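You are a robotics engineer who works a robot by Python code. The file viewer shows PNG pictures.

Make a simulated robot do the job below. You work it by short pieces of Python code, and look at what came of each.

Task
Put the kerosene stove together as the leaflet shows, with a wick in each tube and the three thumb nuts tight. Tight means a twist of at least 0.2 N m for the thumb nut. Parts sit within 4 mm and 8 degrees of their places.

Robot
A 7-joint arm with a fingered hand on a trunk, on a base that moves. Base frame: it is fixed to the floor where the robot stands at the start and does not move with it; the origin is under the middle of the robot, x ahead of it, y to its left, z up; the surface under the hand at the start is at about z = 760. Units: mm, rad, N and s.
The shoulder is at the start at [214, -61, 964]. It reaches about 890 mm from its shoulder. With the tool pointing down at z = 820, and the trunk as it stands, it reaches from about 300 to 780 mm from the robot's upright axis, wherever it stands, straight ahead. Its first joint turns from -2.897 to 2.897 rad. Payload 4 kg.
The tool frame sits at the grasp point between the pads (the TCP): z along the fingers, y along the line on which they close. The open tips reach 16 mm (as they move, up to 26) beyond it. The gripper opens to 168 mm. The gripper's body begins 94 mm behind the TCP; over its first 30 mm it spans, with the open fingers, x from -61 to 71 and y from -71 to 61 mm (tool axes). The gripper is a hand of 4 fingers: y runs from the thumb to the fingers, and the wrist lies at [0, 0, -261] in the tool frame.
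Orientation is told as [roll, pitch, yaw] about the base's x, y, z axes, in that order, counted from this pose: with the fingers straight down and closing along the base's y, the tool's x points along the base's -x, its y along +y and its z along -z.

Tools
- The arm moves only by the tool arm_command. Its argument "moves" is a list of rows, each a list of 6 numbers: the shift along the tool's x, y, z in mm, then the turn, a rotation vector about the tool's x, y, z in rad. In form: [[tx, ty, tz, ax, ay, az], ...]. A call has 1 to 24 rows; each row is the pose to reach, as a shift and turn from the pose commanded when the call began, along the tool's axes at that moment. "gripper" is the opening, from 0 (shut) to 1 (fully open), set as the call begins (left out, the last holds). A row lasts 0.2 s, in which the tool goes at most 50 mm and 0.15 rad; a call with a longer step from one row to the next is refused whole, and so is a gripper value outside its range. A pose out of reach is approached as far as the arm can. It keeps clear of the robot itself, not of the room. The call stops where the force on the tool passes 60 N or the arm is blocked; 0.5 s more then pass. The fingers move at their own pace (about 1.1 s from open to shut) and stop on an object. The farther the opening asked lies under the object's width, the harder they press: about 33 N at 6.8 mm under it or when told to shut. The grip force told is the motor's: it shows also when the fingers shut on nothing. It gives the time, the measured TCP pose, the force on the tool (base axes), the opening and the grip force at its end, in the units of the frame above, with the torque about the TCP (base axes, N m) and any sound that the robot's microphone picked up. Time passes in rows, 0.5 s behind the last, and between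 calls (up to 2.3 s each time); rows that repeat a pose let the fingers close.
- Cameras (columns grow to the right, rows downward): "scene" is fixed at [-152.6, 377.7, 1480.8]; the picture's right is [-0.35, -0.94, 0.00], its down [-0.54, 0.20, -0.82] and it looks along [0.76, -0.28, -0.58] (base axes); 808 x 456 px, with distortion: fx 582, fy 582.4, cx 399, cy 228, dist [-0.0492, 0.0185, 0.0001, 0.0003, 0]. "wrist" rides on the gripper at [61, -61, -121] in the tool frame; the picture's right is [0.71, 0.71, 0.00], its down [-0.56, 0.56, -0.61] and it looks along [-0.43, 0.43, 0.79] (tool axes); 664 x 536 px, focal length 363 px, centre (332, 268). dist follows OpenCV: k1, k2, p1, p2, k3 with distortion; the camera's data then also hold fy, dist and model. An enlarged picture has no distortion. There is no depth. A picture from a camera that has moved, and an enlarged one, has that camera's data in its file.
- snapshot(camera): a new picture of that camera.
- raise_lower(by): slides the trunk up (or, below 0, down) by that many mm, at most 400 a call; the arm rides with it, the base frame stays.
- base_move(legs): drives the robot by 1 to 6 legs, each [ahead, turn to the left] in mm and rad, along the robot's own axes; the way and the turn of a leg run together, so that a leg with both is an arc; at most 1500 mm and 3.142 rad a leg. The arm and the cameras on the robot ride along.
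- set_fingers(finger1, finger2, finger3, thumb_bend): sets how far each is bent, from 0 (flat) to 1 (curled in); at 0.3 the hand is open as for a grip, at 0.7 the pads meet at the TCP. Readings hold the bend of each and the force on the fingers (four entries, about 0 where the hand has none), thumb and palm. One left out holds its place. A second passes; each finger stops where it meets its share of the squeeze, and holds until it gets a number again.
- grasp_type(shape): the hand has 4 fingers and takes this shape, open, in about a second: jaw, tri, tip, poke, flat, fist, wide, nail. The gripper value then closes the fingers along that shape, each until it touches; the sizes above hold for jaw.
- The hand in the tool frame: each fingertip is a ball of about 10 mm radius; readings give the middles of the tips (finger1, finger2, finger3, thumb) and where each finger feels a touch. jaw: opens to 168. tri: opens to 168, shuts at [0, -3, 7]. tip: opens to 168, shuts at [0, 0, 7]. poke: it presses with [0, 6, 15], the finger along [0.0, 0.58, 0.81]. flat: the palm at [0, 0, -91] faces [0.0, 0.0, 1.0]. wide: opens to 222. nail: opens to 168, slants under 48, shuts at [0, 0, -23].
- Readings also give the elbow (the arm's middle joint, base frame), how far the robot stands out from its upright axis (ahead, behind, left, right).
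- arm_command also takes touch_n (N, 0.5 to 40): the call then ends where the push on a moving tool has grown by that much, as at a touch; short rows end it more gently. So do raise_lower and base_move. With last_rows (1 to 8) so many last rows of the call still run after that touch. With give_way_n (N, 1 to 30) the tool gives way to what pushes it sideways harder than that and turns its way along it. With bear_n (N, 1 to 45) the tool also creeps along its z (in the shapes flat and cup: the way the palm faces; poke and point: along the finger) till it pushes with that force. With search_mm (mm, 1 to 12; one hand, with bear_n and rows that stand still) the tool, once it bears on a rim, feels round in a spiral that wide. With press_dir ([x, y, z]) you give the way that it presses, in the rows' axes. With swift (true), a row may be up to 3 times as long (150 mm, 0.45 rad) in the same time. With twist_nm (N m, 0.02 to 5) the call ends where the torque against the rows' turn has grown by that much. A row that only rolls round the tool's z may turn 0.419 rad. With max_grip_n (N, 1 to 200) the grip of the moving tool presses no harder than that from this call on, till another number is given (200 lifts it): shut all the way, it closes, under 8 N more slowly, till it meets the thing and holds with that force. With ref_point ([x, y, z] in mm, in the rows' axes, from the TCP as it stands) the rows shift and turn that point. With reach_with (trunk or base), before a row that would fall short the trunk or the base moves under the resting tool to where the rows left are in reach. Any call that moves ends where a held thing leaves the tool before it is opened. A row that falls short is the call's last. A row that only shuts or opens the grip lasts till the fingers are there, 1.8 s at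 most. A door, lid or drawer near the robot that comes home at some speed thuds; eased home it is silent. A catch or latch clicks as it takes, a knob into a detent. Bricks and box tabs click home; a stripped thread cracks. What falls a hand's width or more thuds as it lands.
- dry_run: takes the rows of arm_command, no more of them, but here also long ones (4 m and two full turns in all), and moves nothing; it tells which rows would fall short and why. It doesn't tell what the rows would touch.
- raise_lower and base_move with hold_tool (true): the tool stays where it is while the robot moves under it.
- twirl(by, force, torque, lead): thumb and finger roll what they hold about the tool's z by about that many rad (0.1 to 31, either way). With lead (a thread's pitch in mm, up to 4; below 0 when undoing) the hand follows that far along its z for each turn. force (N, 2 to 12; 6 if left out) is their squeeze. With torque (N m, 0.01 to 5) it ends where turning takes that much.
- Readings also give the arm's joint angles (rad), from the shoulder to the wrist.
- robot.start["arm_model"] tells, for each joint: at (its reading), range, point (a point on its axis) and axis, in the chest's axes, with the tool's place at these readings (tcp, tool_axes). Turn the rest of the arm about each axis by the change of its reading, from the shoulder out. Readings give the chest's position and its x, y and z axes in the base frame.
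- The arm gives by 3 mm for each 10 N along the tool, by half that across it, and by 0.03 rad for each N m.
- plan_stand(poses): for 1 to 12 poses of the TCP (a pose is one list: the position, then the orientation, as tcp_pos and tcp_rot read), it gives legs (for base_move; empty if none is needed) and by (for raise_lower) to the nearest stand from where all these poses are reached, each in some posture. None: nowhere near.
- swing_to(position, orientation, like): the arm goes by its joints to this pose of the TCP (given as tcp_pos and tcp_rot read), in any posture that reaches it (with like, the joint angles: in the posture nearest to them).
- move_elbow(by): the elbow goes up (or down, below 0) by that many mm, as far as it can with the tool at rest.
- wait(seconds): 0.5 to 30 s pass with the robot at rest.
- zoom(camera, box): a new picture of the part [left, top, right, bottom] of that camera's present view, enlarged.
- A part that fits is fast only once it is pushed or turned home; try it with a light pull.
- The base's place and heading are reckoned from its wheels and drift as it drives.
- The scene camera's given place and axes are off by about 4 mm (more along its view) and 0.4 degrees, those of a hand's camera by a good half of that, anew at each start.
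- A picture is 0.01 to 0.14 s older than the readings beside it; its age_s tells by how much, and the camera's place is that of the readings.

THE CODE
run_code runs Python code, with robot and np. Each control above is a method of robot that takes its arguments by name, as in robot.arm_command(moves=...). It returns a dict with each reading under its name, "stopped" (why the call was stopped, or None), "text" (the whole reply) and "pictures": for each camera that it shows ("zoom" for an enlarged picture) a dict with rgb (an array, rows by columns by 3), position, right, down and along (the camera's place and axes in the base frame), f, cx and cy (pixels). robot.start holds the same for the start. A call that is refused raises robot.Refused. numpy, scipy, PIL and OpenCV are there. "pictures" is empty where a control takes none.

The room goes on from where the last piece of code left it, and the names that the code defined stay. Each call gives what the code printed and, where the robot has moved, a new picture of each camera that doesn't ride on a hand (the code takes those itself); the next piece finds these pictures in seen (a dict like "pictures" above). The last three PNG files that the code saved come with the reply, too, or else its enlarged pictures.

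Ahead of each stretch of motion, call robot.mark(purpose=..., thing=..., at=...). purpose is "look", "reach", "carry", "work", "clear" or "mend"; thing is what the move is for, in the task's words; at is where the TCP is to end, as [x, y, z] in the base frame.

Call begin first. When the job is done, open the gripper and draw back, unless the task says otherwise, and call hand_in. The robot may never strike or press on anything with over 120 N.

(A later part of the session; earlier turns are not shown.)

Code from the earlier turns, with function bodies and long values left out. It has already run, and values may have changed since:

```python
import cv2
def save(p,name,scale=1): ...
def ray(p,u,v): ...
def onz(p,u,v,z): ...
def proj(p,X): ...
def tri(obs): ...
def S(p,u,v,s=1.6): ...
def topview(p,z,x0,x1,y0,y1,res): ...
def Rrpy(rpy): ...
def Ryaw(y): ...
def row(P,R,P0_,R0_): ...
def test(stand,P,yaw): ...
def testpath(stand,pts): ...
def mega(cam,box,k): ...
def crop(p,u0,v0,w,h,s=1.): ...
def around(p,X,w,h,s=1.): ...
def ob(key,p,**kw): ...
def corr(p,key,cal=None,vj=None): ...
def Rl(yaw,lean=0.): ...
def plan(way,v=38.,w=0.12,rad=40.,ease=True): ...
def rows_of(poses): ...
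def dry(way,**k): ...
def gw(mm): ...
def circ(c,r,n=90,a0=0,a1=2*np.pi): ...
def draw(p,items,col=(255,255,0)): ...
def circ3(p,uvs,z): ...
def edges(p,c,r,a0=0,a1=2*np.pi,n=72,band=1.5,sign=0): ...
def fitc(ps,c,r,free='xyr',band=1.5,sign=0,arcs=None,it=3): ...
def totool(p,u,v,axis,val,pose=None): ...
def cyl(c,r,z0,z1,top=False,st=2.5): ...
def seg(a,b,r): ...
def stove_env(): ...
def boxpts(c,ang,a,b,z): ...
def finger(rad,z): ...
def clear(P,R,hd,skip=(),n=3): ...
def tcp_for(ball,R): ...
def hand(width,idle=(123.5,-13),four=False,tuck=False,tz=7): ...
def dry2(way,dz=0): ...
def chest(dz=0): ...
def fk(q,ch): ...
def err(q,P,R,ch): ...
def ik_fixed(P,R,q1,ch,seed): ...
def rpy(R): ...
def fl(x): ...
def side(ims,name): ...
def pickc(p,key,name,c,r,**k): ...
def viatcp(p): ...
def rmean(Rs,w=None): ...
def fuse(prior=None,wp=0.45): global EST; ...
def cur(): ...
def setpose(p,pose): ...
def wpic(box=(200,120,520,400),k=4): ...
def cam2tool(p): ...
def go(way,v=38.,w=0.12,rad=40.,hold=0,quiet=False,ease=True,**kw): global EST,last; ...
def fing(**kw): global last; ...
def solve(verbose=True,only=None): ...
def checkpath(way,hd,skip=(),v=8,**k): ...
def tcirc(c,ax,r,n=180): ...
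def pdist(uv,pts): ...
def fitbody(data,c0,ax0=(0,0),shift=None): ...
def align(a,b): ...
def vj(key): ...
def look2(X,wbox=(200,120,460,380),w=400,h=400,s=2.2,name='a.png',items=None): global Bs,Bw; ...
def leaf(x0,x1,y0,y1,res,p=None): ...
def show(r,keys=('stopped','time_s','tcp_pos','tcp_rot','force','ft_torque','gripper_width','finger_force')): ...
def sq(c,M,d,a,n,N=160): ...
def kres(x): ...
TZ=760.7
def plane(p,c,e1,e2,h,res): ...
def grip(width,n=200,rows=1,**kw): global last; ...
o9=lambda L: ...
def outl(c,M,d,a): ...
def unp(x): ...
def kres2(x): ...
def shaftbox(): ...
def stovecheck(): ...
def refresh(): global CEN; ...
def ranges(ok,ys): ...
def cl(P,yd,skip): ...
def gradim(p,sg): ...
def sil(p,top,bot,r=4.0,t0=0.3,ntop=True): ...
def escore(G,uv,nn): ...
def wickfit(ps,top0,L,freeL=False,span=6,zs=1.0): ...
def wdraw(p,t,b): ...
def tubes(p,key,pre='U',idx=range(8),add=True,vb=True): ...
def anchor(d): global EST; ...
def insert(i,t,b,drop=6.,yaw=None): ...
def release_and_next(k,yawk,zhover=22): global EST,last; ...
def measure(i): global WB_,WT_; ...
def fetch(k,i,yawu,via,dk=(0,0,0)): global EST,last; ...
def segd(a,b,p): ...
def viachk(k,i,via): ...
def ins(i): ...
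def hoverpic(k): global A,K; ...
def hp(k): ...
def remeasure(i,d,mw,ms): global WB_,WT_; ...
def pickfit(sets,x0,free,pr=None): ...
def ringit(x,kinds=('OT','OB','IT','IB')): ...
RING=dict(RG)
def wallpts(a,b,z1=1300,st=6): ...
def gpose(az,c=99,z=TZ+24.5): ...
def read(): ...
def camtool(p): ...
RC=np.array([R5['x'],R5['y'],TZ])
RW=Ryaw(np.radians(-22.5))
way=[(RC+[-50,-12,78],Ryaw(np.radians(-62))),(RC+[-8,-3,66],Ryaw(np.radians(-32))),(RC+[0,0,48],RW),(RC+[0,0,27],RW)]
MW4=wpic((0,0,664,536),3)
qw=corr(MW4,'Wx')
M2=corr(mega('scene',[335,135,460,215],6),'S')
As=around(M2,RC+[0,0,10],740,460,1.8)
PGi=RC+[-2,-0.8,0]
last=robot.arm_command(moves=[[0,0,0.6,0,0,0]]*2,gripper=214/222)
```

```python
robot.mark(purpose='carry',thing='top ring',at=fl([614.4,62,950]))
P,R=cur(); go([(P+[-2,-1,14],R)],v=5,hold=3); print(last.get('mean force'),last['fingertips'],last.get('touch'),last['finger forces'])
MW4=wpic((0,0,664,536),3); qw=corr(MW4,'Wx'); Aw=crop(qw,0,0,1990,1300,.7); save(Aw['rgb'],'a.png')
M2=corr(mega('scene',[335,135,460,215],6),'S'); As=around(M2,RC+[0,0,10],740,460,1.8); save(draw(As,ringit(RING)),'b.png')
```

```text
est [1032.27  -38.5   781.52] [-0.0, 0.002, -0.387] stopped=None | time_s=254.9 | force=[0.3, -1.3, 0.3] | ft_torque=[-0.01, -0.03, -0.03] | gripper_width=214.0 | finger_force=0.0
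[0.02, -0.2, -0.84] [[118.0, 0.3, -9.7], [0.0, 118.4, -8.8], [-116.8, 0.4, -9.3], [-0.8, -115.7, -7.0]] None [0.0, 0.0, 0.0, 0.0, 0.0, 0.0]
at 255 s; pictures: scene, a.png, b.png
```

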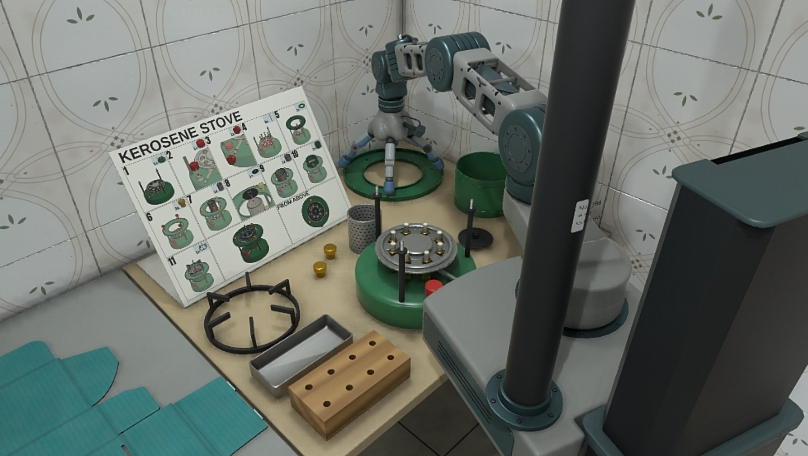

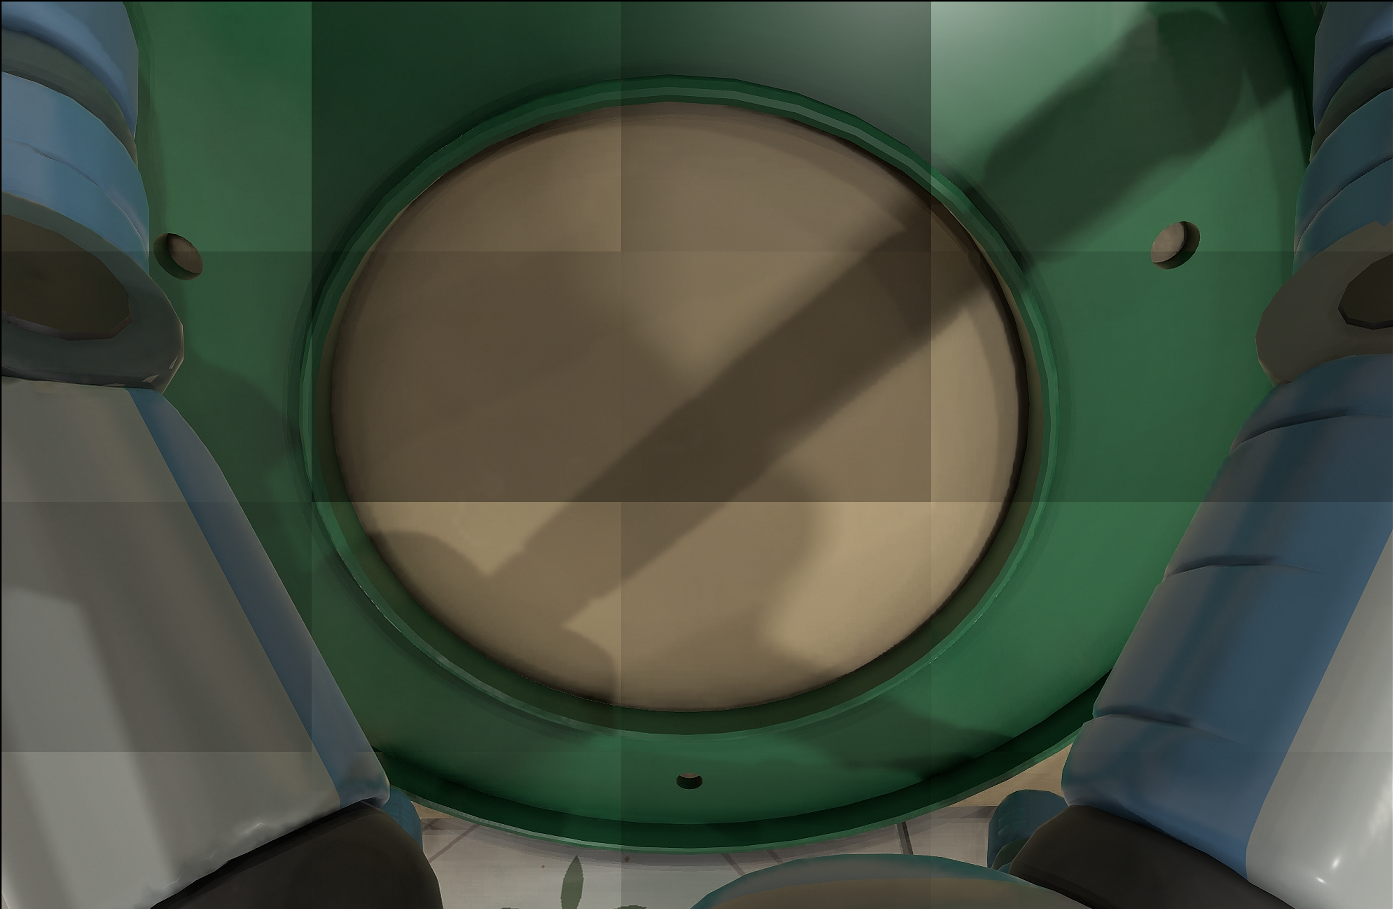

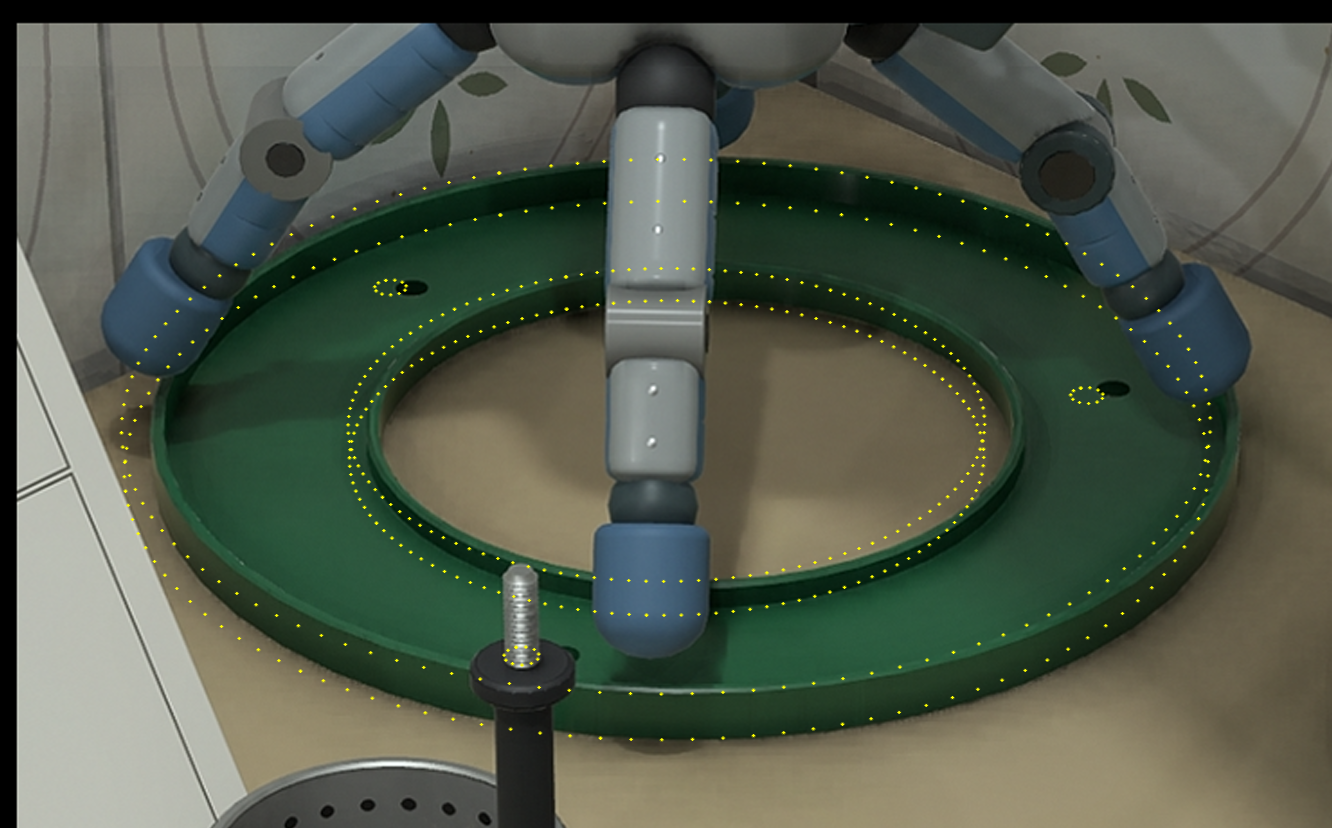

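```python
s5=[(Aw,'H2',[(178,256)]),(Aw,'H1',[(1175,245)]),(Aw,'H0',[(689,781)]),(Aw,'IB',[(680,711),(332,400),(1019,400)]),(Aw,'IT',[(680,733),(670,101)])]
R6=pickfit(s5,RING,['x','y','z','yaw']); RING.update(x=R6['x'],y=R6['y'],yaw=R6['yaw']); RC=np.array([R6['x'],R6['y'],TZ]); print(np.degrees(R6['yaw']))
R6s=pickfit([(As,'H0',[(411,287)]),(As,'H2',[(1113,388)]),(As,'OT',[(152,440),(1238,440),(760,690)])],RING,['x','y','yaw'])
PGi=RC+[-0.7,0,0]; RW=Ryaw(R6['yaw']-np.radians(45))
robot.mark(purpose='mend',thing='top ring',at=fl(PGi+[0,0,6]))
go([(PGi+[0,0,21],RW)],v=4,gripper=200/222,quiet=True)
go([(PGi+[0,0,14],RW),(PGi+[0,0,3],RW)],v=4,rad=2,ease=False,touch_n=4)
print(last['fingertips'],last.get('touch'),last['finger forces'])
```

```text
{'x': (1034.191, 0.113), 'y': (-41.944, 0.101), 'z': (760.655, 0.171), 'yaw': (0.411, 0.001)} rms 0.6
23.56555759434571
{'x': (1035.497, 0.243), 'y': (-42.366, 0.143), 'yaw': (0.413, 0.002)} rms 0.15
est [1032.82  -42.36  773.92] [-0.0, 0.002, -0.37] stopped=stopped in row 5: the force on the tool changed by as much a | time_s=257.2 | force=[-0.4, 0.1, 0.0] | ft_torque=[0.03, -0.02, -0.02] | gripper_width=202.3 | finger_force=0.0
[[109.0, 0.0, -4.4], [-0.2, 109.1, -2.9], [-109.6, -0.3, -3.9], [-0.4, -108.6, -3.5]] None [0.1, 0.0, 0.1, 0.0, 0.1, 0.0]
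at 257 s; pictures: scene
```

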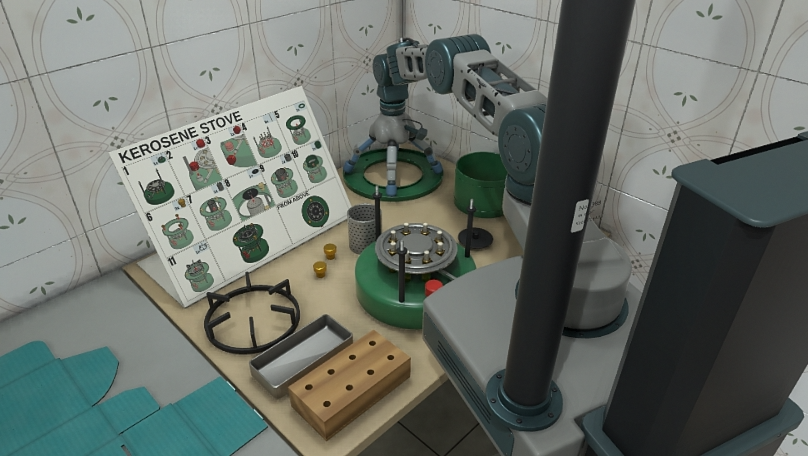

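```python
print(last['text'][:600])
MW4=wpic((0,0,664,536),3); qw=corr(MW4,'Wx'); Aw=crop(qw,0,0,1990,1300,.7); save(draw(Aw,ringit(RING)),'a.png')
M2=corr(mega('scene',[335,135,460,215],6),'S'); As=around(M2,RC+[0,0,10],740,460,1.8); save(draw(As,ringit(RING)),'b.png')
```

```text
time_s: 257.2
tcp_pos: [1032.9, -42.5, 773.7]
tcp_rot: [0.0, 0.0, -0.371]
force: [-0.4, 0.1, 0.0]
ft_torque: [0.03, -0.02, -0.02]
gripper_width: 202.3
finger_force: 0.0
shape: wide
bend: [0.18, 0.18, 0.18, 0.32]
finger forces: [0.1, 0.0, 0.1, 0.0, 0.1, 0.0]
fingertips: [[109.0, 0.0, -4.4], [-0.2, 109.1, -2.9], [-109.6, -0.3, -3.9], [-0.4, -108.6, -3.5]]
joint angles: [0.29, -0.319, 1.3, 0.73, 0.0, 1.112, -1.089]
elbow: [761.1, -70.7, 1129.3]
joints allow a turn about the tool's z of: [4.189, -1.92]
trunk travel left (down, up): [-578.0, 12.0]
robot x, y, heading: [277.8, -73.4, 0.079]
stands o
at 257 s; pictures: a.png, b.png
```

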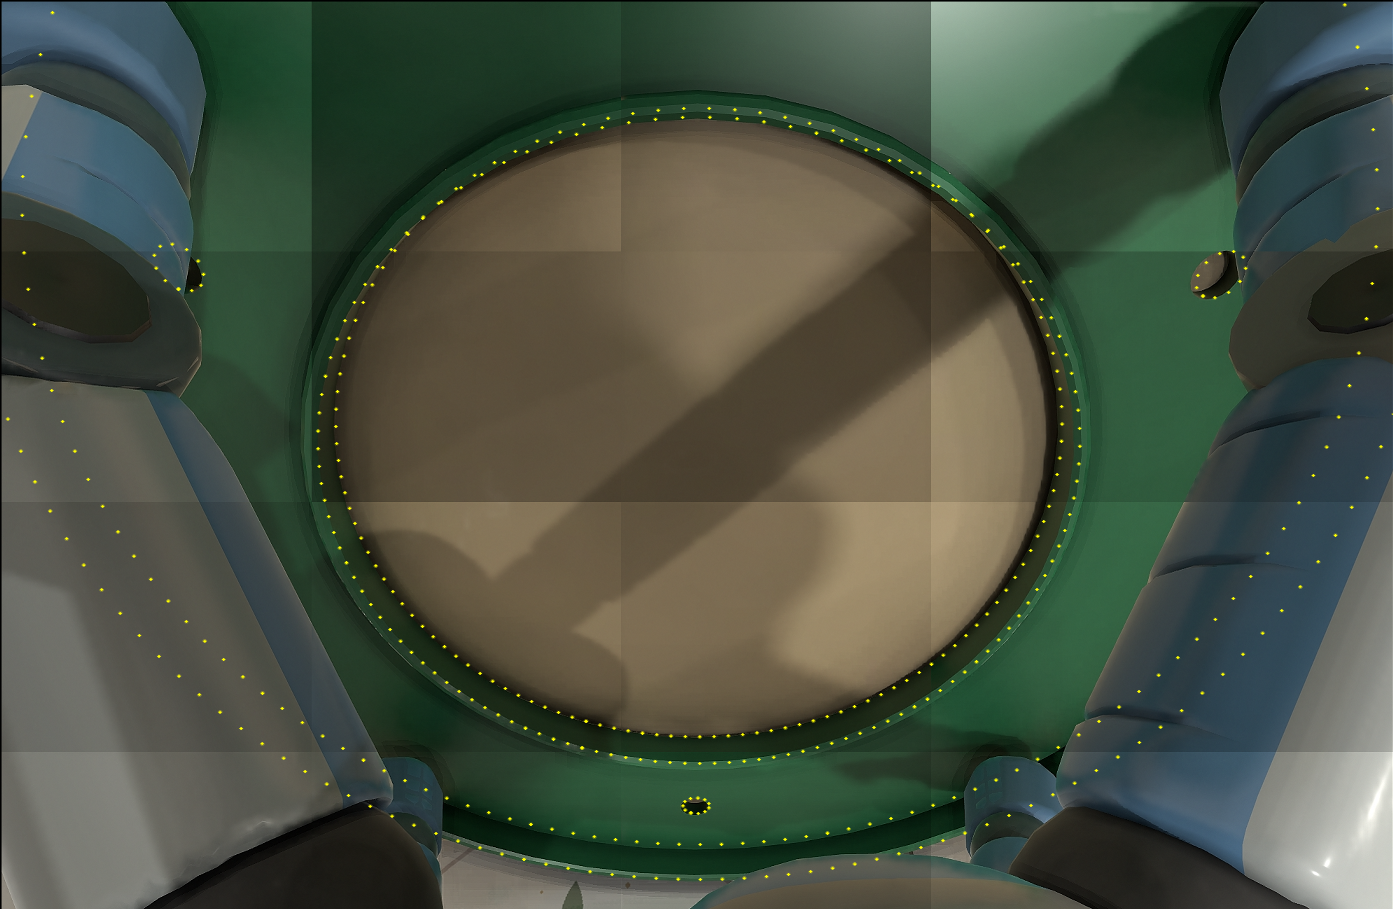

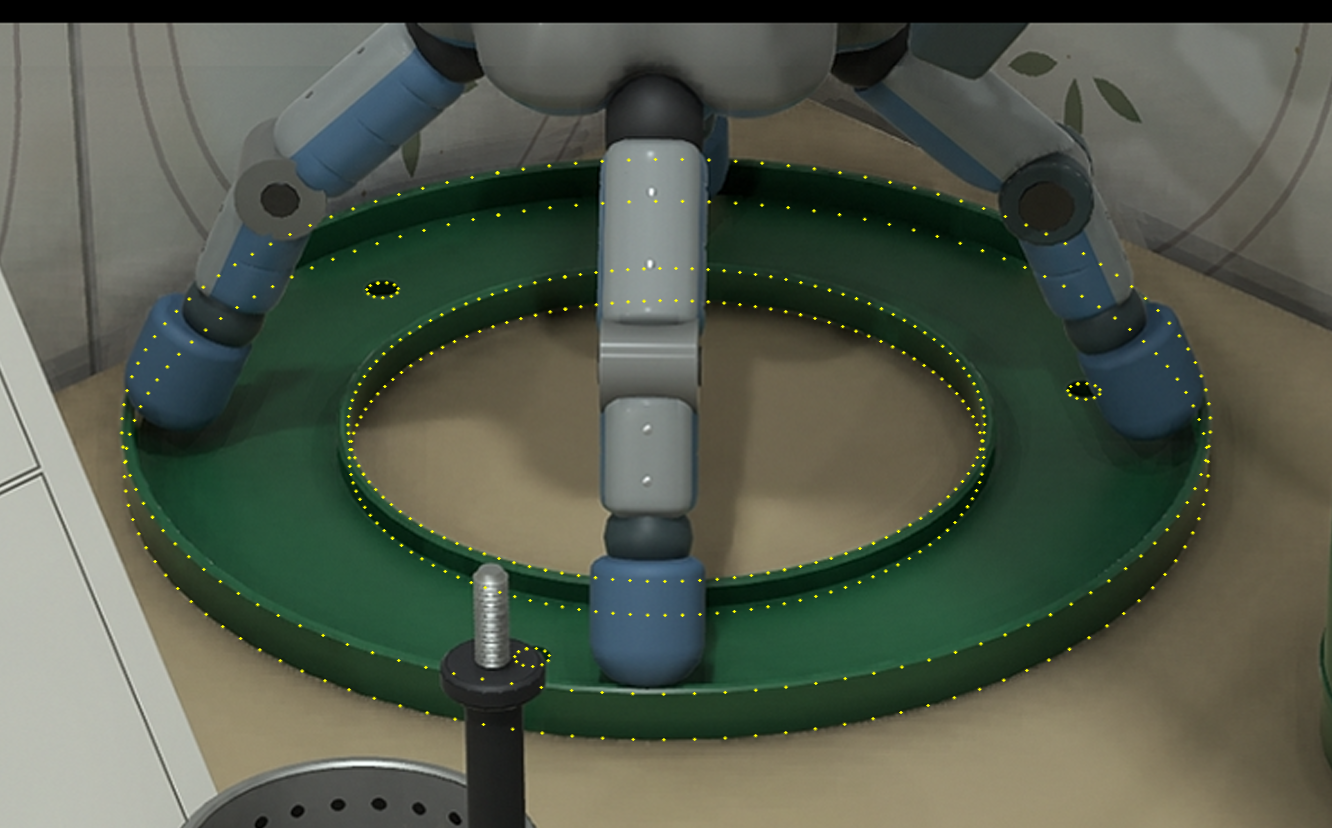

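```python
P,R=cur(); go([(np.r_[P[:2],765.0],RW)],v=3.5,hold=1); print(last['fingertips'],last.get('touch'),last['finger forces'])
last=robot.arm_command(moves=[[0,0,0.8,0,0,0]],gripper=210/222); print(last['gripper_width'],last['fingertips'],last.get('touch'),last['finger forces'],last['force'],last['tcp_pos'])
```

```text
est [1033.6   -40.65  771.  ] [0.005, -0.005, -0.375] stopped=None | time_s=258.7 | force=[0.6, 0.7, 11.1] | ft_torque=[0.21, 0.22, -0.08] | gripper_width=199.0 | finger_force=2.3
[[104.6, -1.0, -1.0], [-0.1, 103.7, -0.3], [-102.7, 0.4, -0.1], [-0.1, -106.2, -2.0]] [[104.6, -0.5, 5.8], [-0.3, 104.6, 6.6], [-103.2, -0.2, 7.8], [-0.2, -105.9, 5.9]] [4.9, 2.7, 2.0, 0.1, 1.8, 0.1]
206.3 [[111.8, 0.0, -5.0], [0.5, 111.5, -5.8], [-113.0, -0.4, -6.3], [0.9, -112.8, -6.8]] [[121.0, 0.3, -0.4], [-0.8, 121.2, -1.1], [-122.9, -1.6, -2.5], [-1.0, -121.5, -1.6]] [6.6, 5.5, 2.9, 0.0, 5.7, 0.0] [3.6, -1.2, 7.0] [1035.1, -42.4, 766.1]
at 260 s; pictures: scene
```

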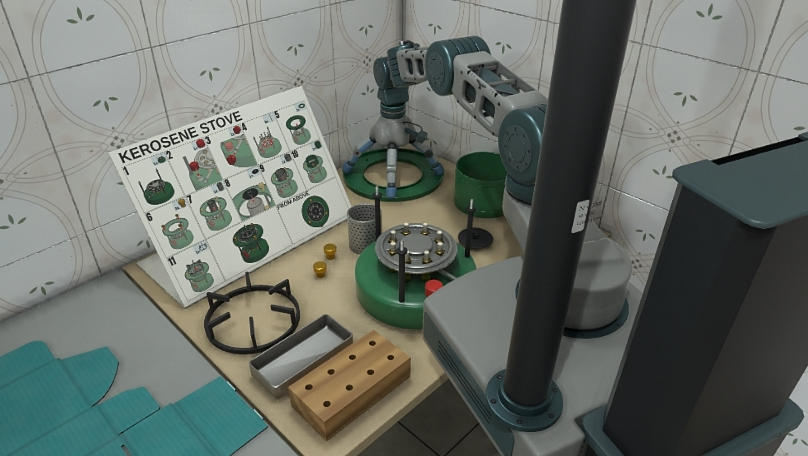

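```python
last=robot.arm_command(moves=[[0,0,0,0,0,0]],gripper=1.0); print(last['gripper_width'],last['fingertips'],last.get('touch'),last['finger forces'],last['force'],last['tcp_pos'])
def zh(): return robot.zoom(camera='wrist',box=[232,20,432,181])['pictures']['zoom']
Z=[zh()]
robot.mark(purpose='carry',thing='top ring',at=fl([614.4,62,950]))
last=robot.arm_command(moves=[[0,0,-2,0,0,0],[0,0,-5,0,0,0],[0,0,-8,0,0,0]]); print(last['time_s'],last['gripper_width'],last['fingertips'],last.get('touch'),last['finger forces'],last['force'],last['tcp_pos'])
Z.append(zh())
last=robot.wait(seconds=1.0); print(last['time_s'],last['mean force'],last['fingertips'],last.get('touch'),last['finger forces'],last['tcp_pos'])
Z.append(zh()); fuse()
side([z['rgb'] for z in Z],'a.png')
```

```text
222.2 [[125.1, 0.0, -14.4], [0.1, 124.8, -15.0], [-124.4, 0.1, -14.0], [-0.4, -123.2, -13.3]] None [0.0, 0.0, 0.1, 0.1, 0.1, 0.0] [0.6, -0.2, -0.2] [1035.8, -40.9, 771.9]
263.9 221.3 [[120.8, -0.1, -11.6], [-0.6, 121.8, -11.8], [-121.5, 0.5, -11.2], [0.3, -121.4, -11.2]] None [0.0, 0.0, 0.0, 0.0, 0.0, 0.0] [-0.6, 0.0, 0.6] [1036.2, -42.0, 779.5]
264.9 [-0.11, -0.02, -0.04] [[120.8, -0.1, -11.6], [-0.6, 121.8, -11.8], [-121.5, 0.5, -11.2], [0.3, -121.4, -11.2]] None [0.0, 0.0, 0.1, 0.0, 0.0, 0.0] [1036.3, -41.9, 779.5]
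at 265 s; hardest force stop 91 N; pictures: scene, a.png
```

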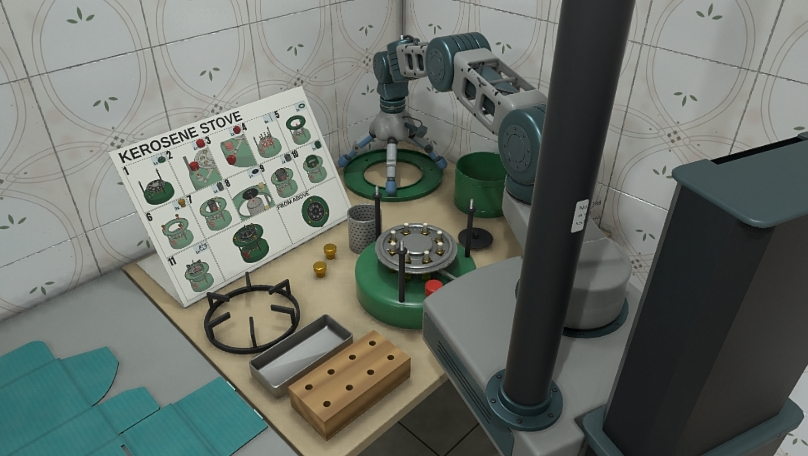

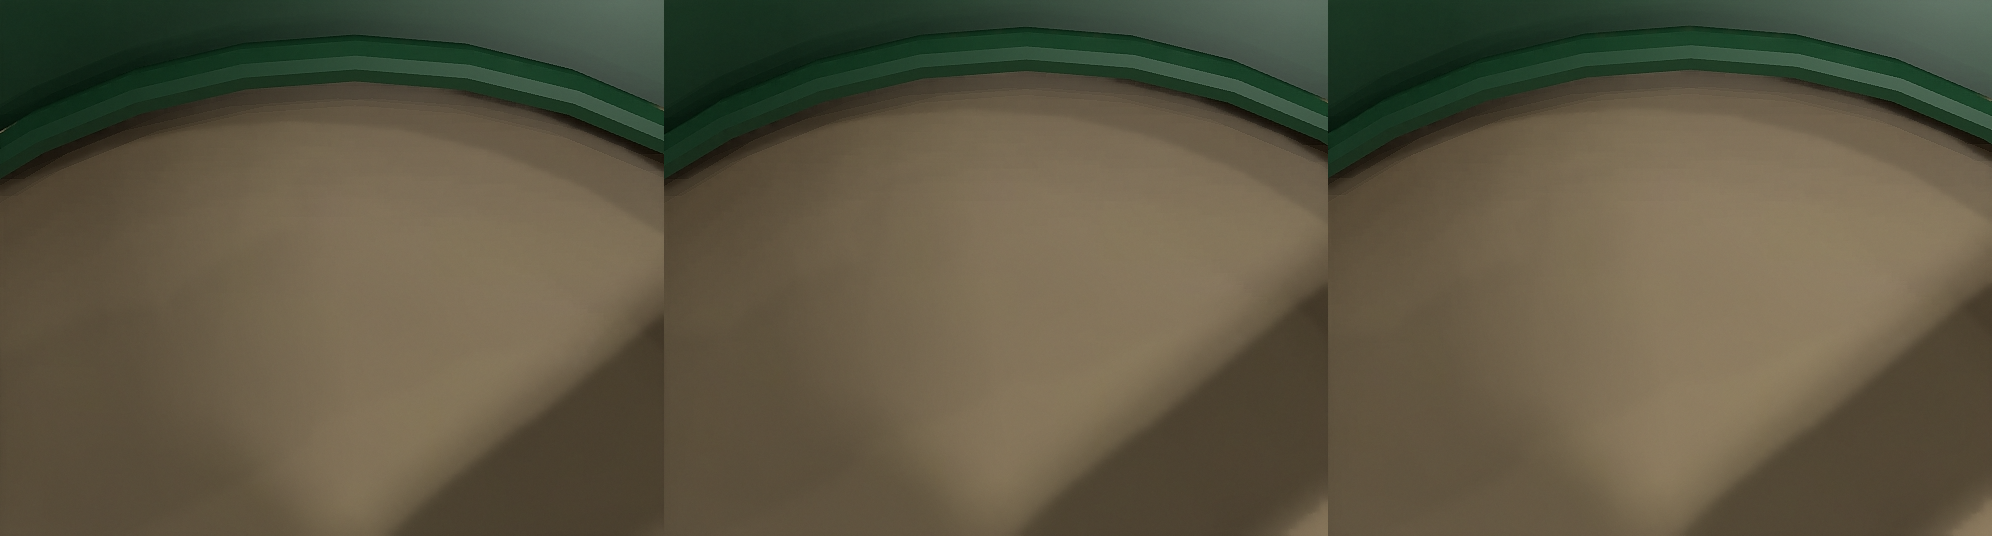

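```python
MW4=wpic((0,0,664,536),3); qw=corr(MW4,'Wx'); Aw=crop(qw,0,0,1990,1300,.7); save(draw(Aw,ringit(RING)),'a.png')
M2=corr(mega('scene',[335,135,460,215],6),'S'); As=around(M2,RC+[0,0,10],740,460,1.8); save(draw(As,ringit(RING)),'b.png')
u,v=proj(M2,cur()[0]+cur()[1]@np.array([0,-121.4,-11.2])); u2,v2=proj(M2,cur()[0]+cur()[1]@np.array([0,121.8,-11.8]))
T1=crop(M2,u-60,v-80,120,130,5); T2=crop(M2,u2-60,v2-80,120,130,5); P,R=cur()
side([draw(T1,[P+R@np.array([0,-121.4,-11.2])]),draw(T2,[P+R@np.array([0,121.8,-11.8])])],'c.png')
```

```text
at 265 s; pictures: a.png, b.png, c.png
```

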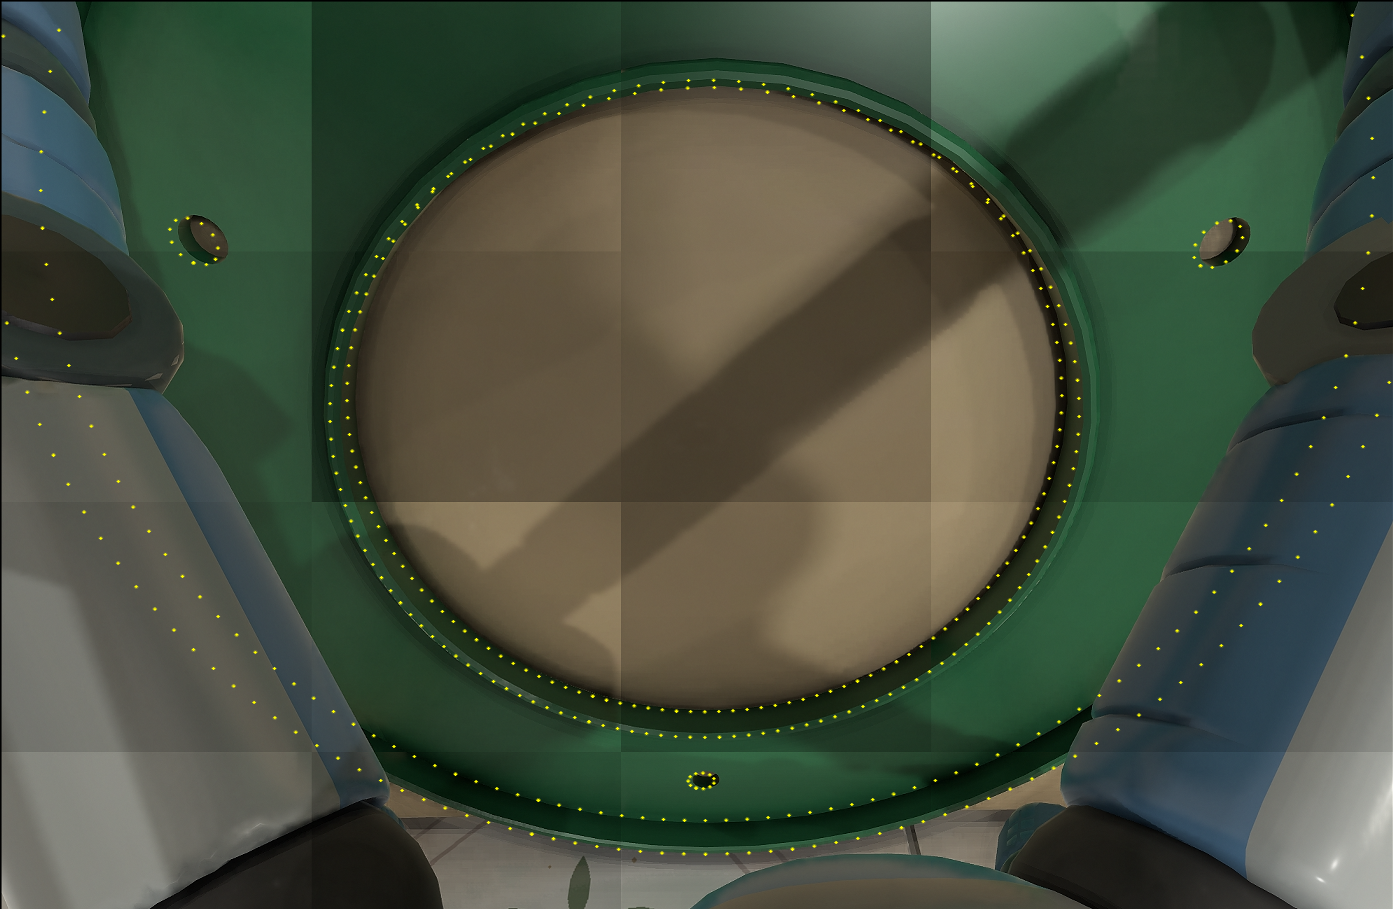

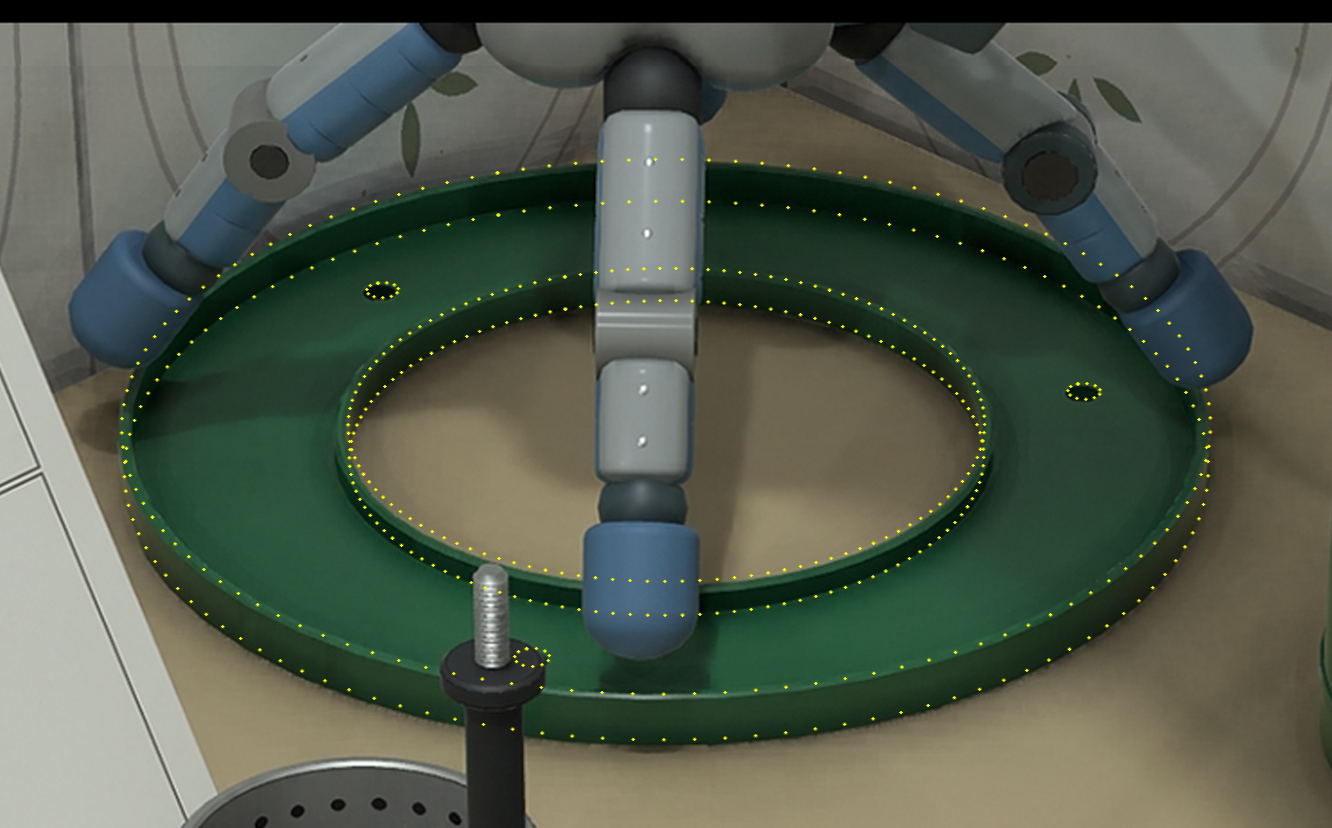

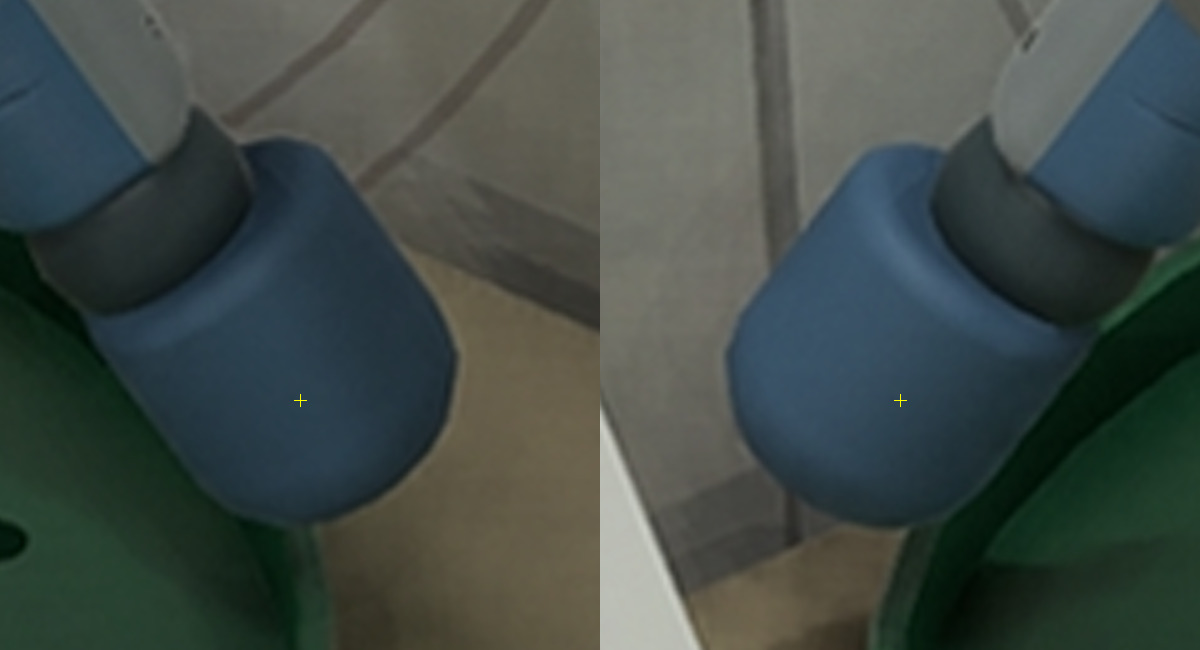

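```python
s5=[(Aw,'H2',[(203,240)]),(Aw,'H1',[(1224,241)]),(Aw,'H0',[(705,780)]),(Aw,'IB',[(705,709),(356,400),(1055,400)]),(Aw,'IT',[(705,732),(712,86)])]
R6=pickfit(s5,RING,['x','y','z','yaw']); RING.update(x=R6['x'],y=R6['y'],yaw=R6['yaw']); RC=np.array([R6['x'],R6['y'],TZ])
P,R=cur(); PGi=RC+[-0.5,0,0]
robot.mark(purpose='mend',thing='top ring',at=fl(PGi+[0,0,17]))
go([(PGi+[0,0,36],RW)],v=10,quiet=True)
go([(PGi+[0,0,35],RW)],v=10,gripper=92/222,hold=3,quiet=True); print(last['fingertips'],last['gripper_width'])
go([(PGi+[0,0,23],RW),(PGi+[0,0,13],RW)],v=4,rad=2,ease=False,touch_n=3,gripper=102/222)
print(last['fingertips'],last.get('touch'),last['finger forces'])
```

```text
{'x': (1033.58, 0.137), 'y': (-40.82, 0.105), 'z': (760.353, 0.186), 'yaw': (0.412, 0.001)} rms 0.66
[[82.1, 0.0, 7.7], [-0.5, 80.0, 6.9], [-79.8, -0.4, 6.7], [-0.2, -78.3, 6.4]] 140.7
est [1032.12  -40.69  777.82] [0.004, 0.005, -0.373] stopped=stopped in row 6: the force on the tool changed by as much a | time_s=269.6 | force=[0.1, 0.3, 0.8] | ft_torque=[-0.03, -0.04, -0.03] | gripper_width=101.7 | finger_force=0.0
[[59.3, 0.4, 6.4], [0.2, 60.5, 6.9], [-59.3, 0.6, 6.6], [-0.3, -60.2, 7.1]] [None, None, [-64.7, -2.0, 17.3], None] [0.0, 0.0, 0.5, 0.0, 0.3, 0.0]
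at 270 s; pictures: scene
```

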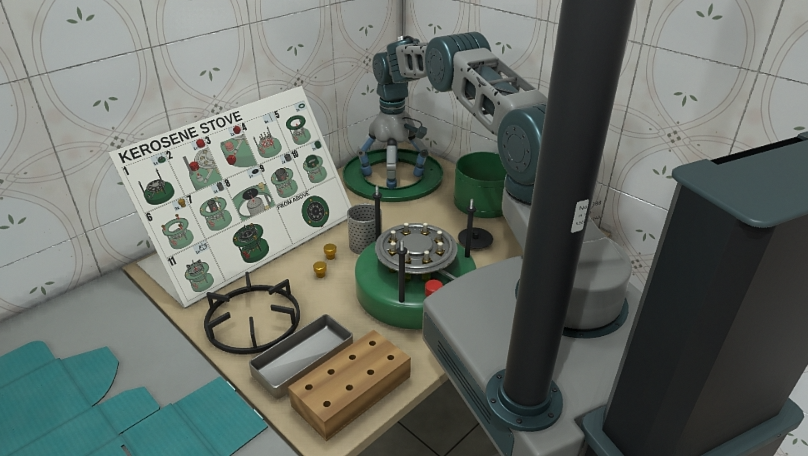

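```python
last=robot.arm_command(moves=[[0,0,0.2,0,0,0]]*2,gripper=116/222); print(last['stopped'],last['gripper_width'],last['fingertips'],last.get('touch'),last['finger forces'],last['force'],last['tcp_pos'])
```

```text
None 112.5 [[65.4, -0.1, 7.8], [-0.2, 65.8, 6.7], [-65.4, -0.3, 6.5], [-0.1, -65.6, 6.9]] [[73.0, 0.8, 8.5], [-1.1, 73.0, 9.5], [-72.8, 1.0, 8.9], [-1.6, -72.8, 8.3]] [17.6, 18.4, 12.9, 0.0, 20.4, 0.1] [0.4, -0.6, 4.3] [1033.8, -41.3, 778.6]
at 275 s; pictures: scene
```

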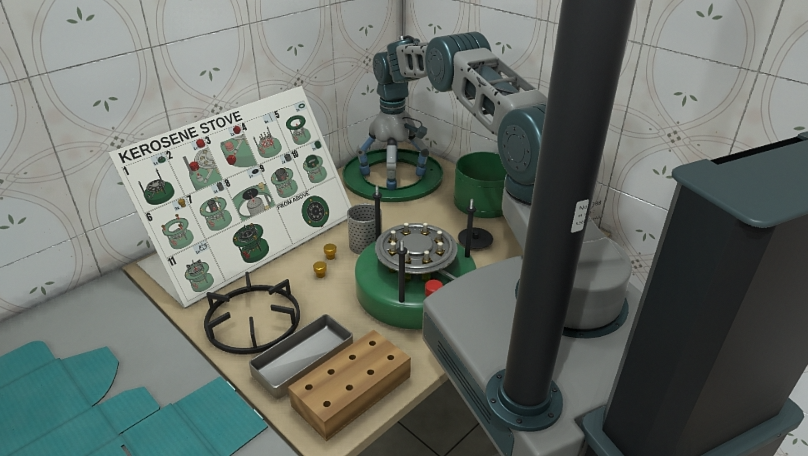

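```python
def st(): print(last['time_s'],last['stopped'],last['gripper_width'],last.get('touch'),last['finger forces'],last['force'],last.get('mean force'),last['tcp_pos'])
robot.mark(purpose='carry',thing='top ring',at=fl([614.4,62,950]))
Z=[zh()]
last=robot.arm_command(moves=[[0,0,-1.5,0,0,0],[0,0,-4,0,0,0],[0,0,-6,0,0,0]]); st(); Z.append(zh())
last=robot.wait(seconds=1.0); st(); print(last['fingertips']); Z.append(zh()); fuse()
side([z['rgb'] for z in Z],'a.png')
```

```text
276.6 None 115.7 [[74.2, 3.7, 16.2], [-4.5, 72.5, 16.1], [-71.4, 4.0, 16.2], [-4.6, -72.4, 16.0]] [16.3, 16.6, 12.4, 0.1, 16.9, 0.1] [1.1, -1.5, 5.0] None [1034.8, -41.8, 783.3]
277.6 None 133.2 None [0.0, 0.0, 0.0, 0.2, 0.0, 0.0] [-0.4, 0.2, 1.0] [0.12, -1.01, 5.26] [1033.6, -41.1, 786.9]
[[86.6, 0.1, 3.6], [0.4, 87.1, 3.2], [-80.6, -0.2, 5.1], [-0.2, -81.1, 4.9]]
at 278 s; pictures: scene, a.png
```

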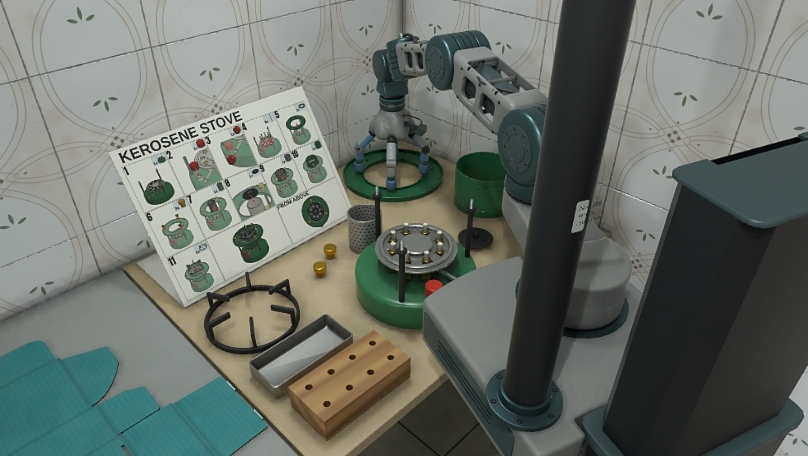

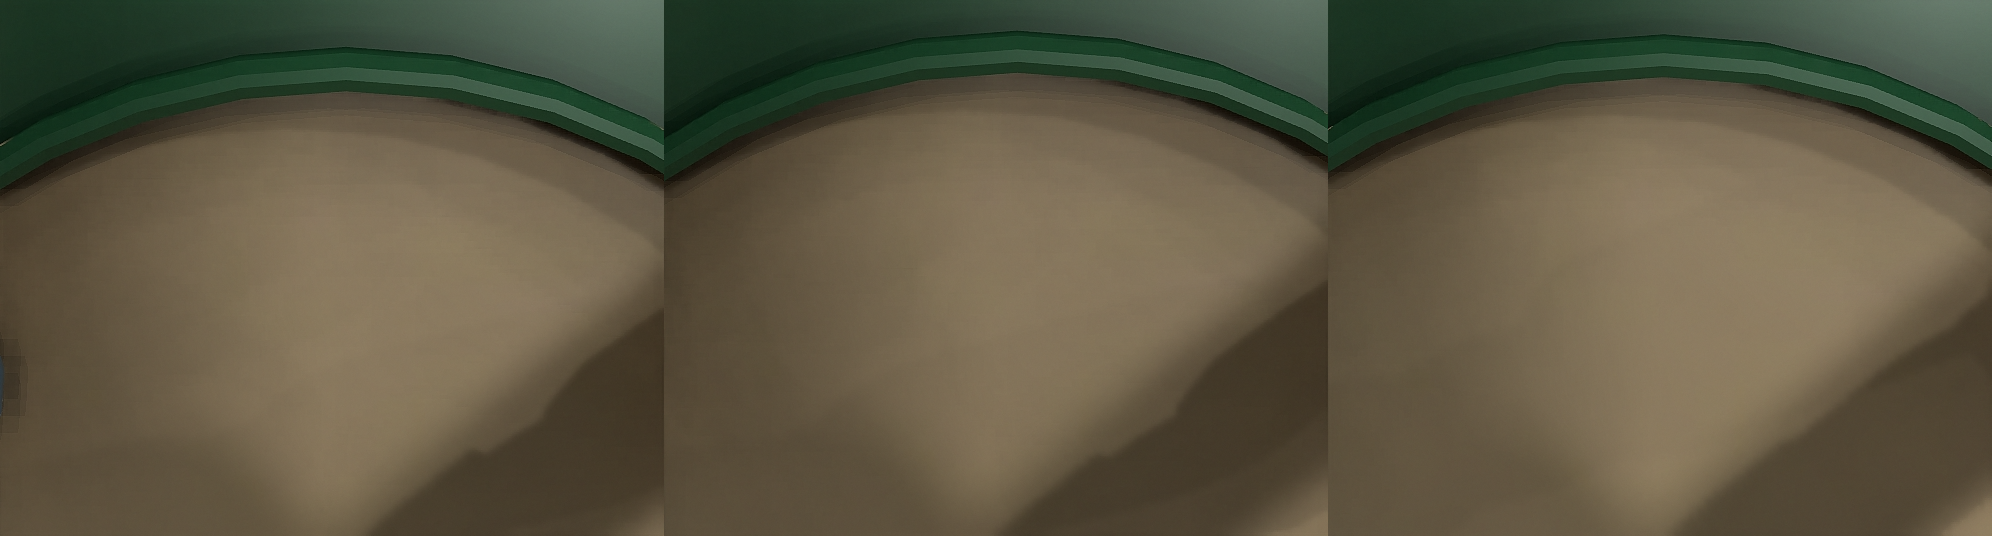

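```python
last=robot.wait(seconds=0.5); st(); print(last['fingertips']); fuse()
MW4=wpic((0,0,664,536),3); qw=corr(MW4,'Wx'); Aw=crop(qw,0,0,1990,1450,.7); save(draw(Aw,ringit(RING)),'a.png')
M2=corr(mega('scene',[335,125,460,215],6),'S'); As=around(M2,RC+[0,0,20],740,480,1.8); save(draw(As,ringit(RING)),'b.png')
```

```text
278.6 None 68.5 None [0.0, 0.0, 0.1, 0.0, 0.0, 0.0] [0.7, -0.4, 0.9] [-0.78, -0.79, 3.0] [1033.4, -41.0, 780.2]
[[33.2, -0.3, 2.6], [0.2, 33.0, 2.6], [-32.2, -0.3, 3.2], [-0.4, -41.4, 4.7]]
at 279 s; pictures: scene, a.png, b.png
```

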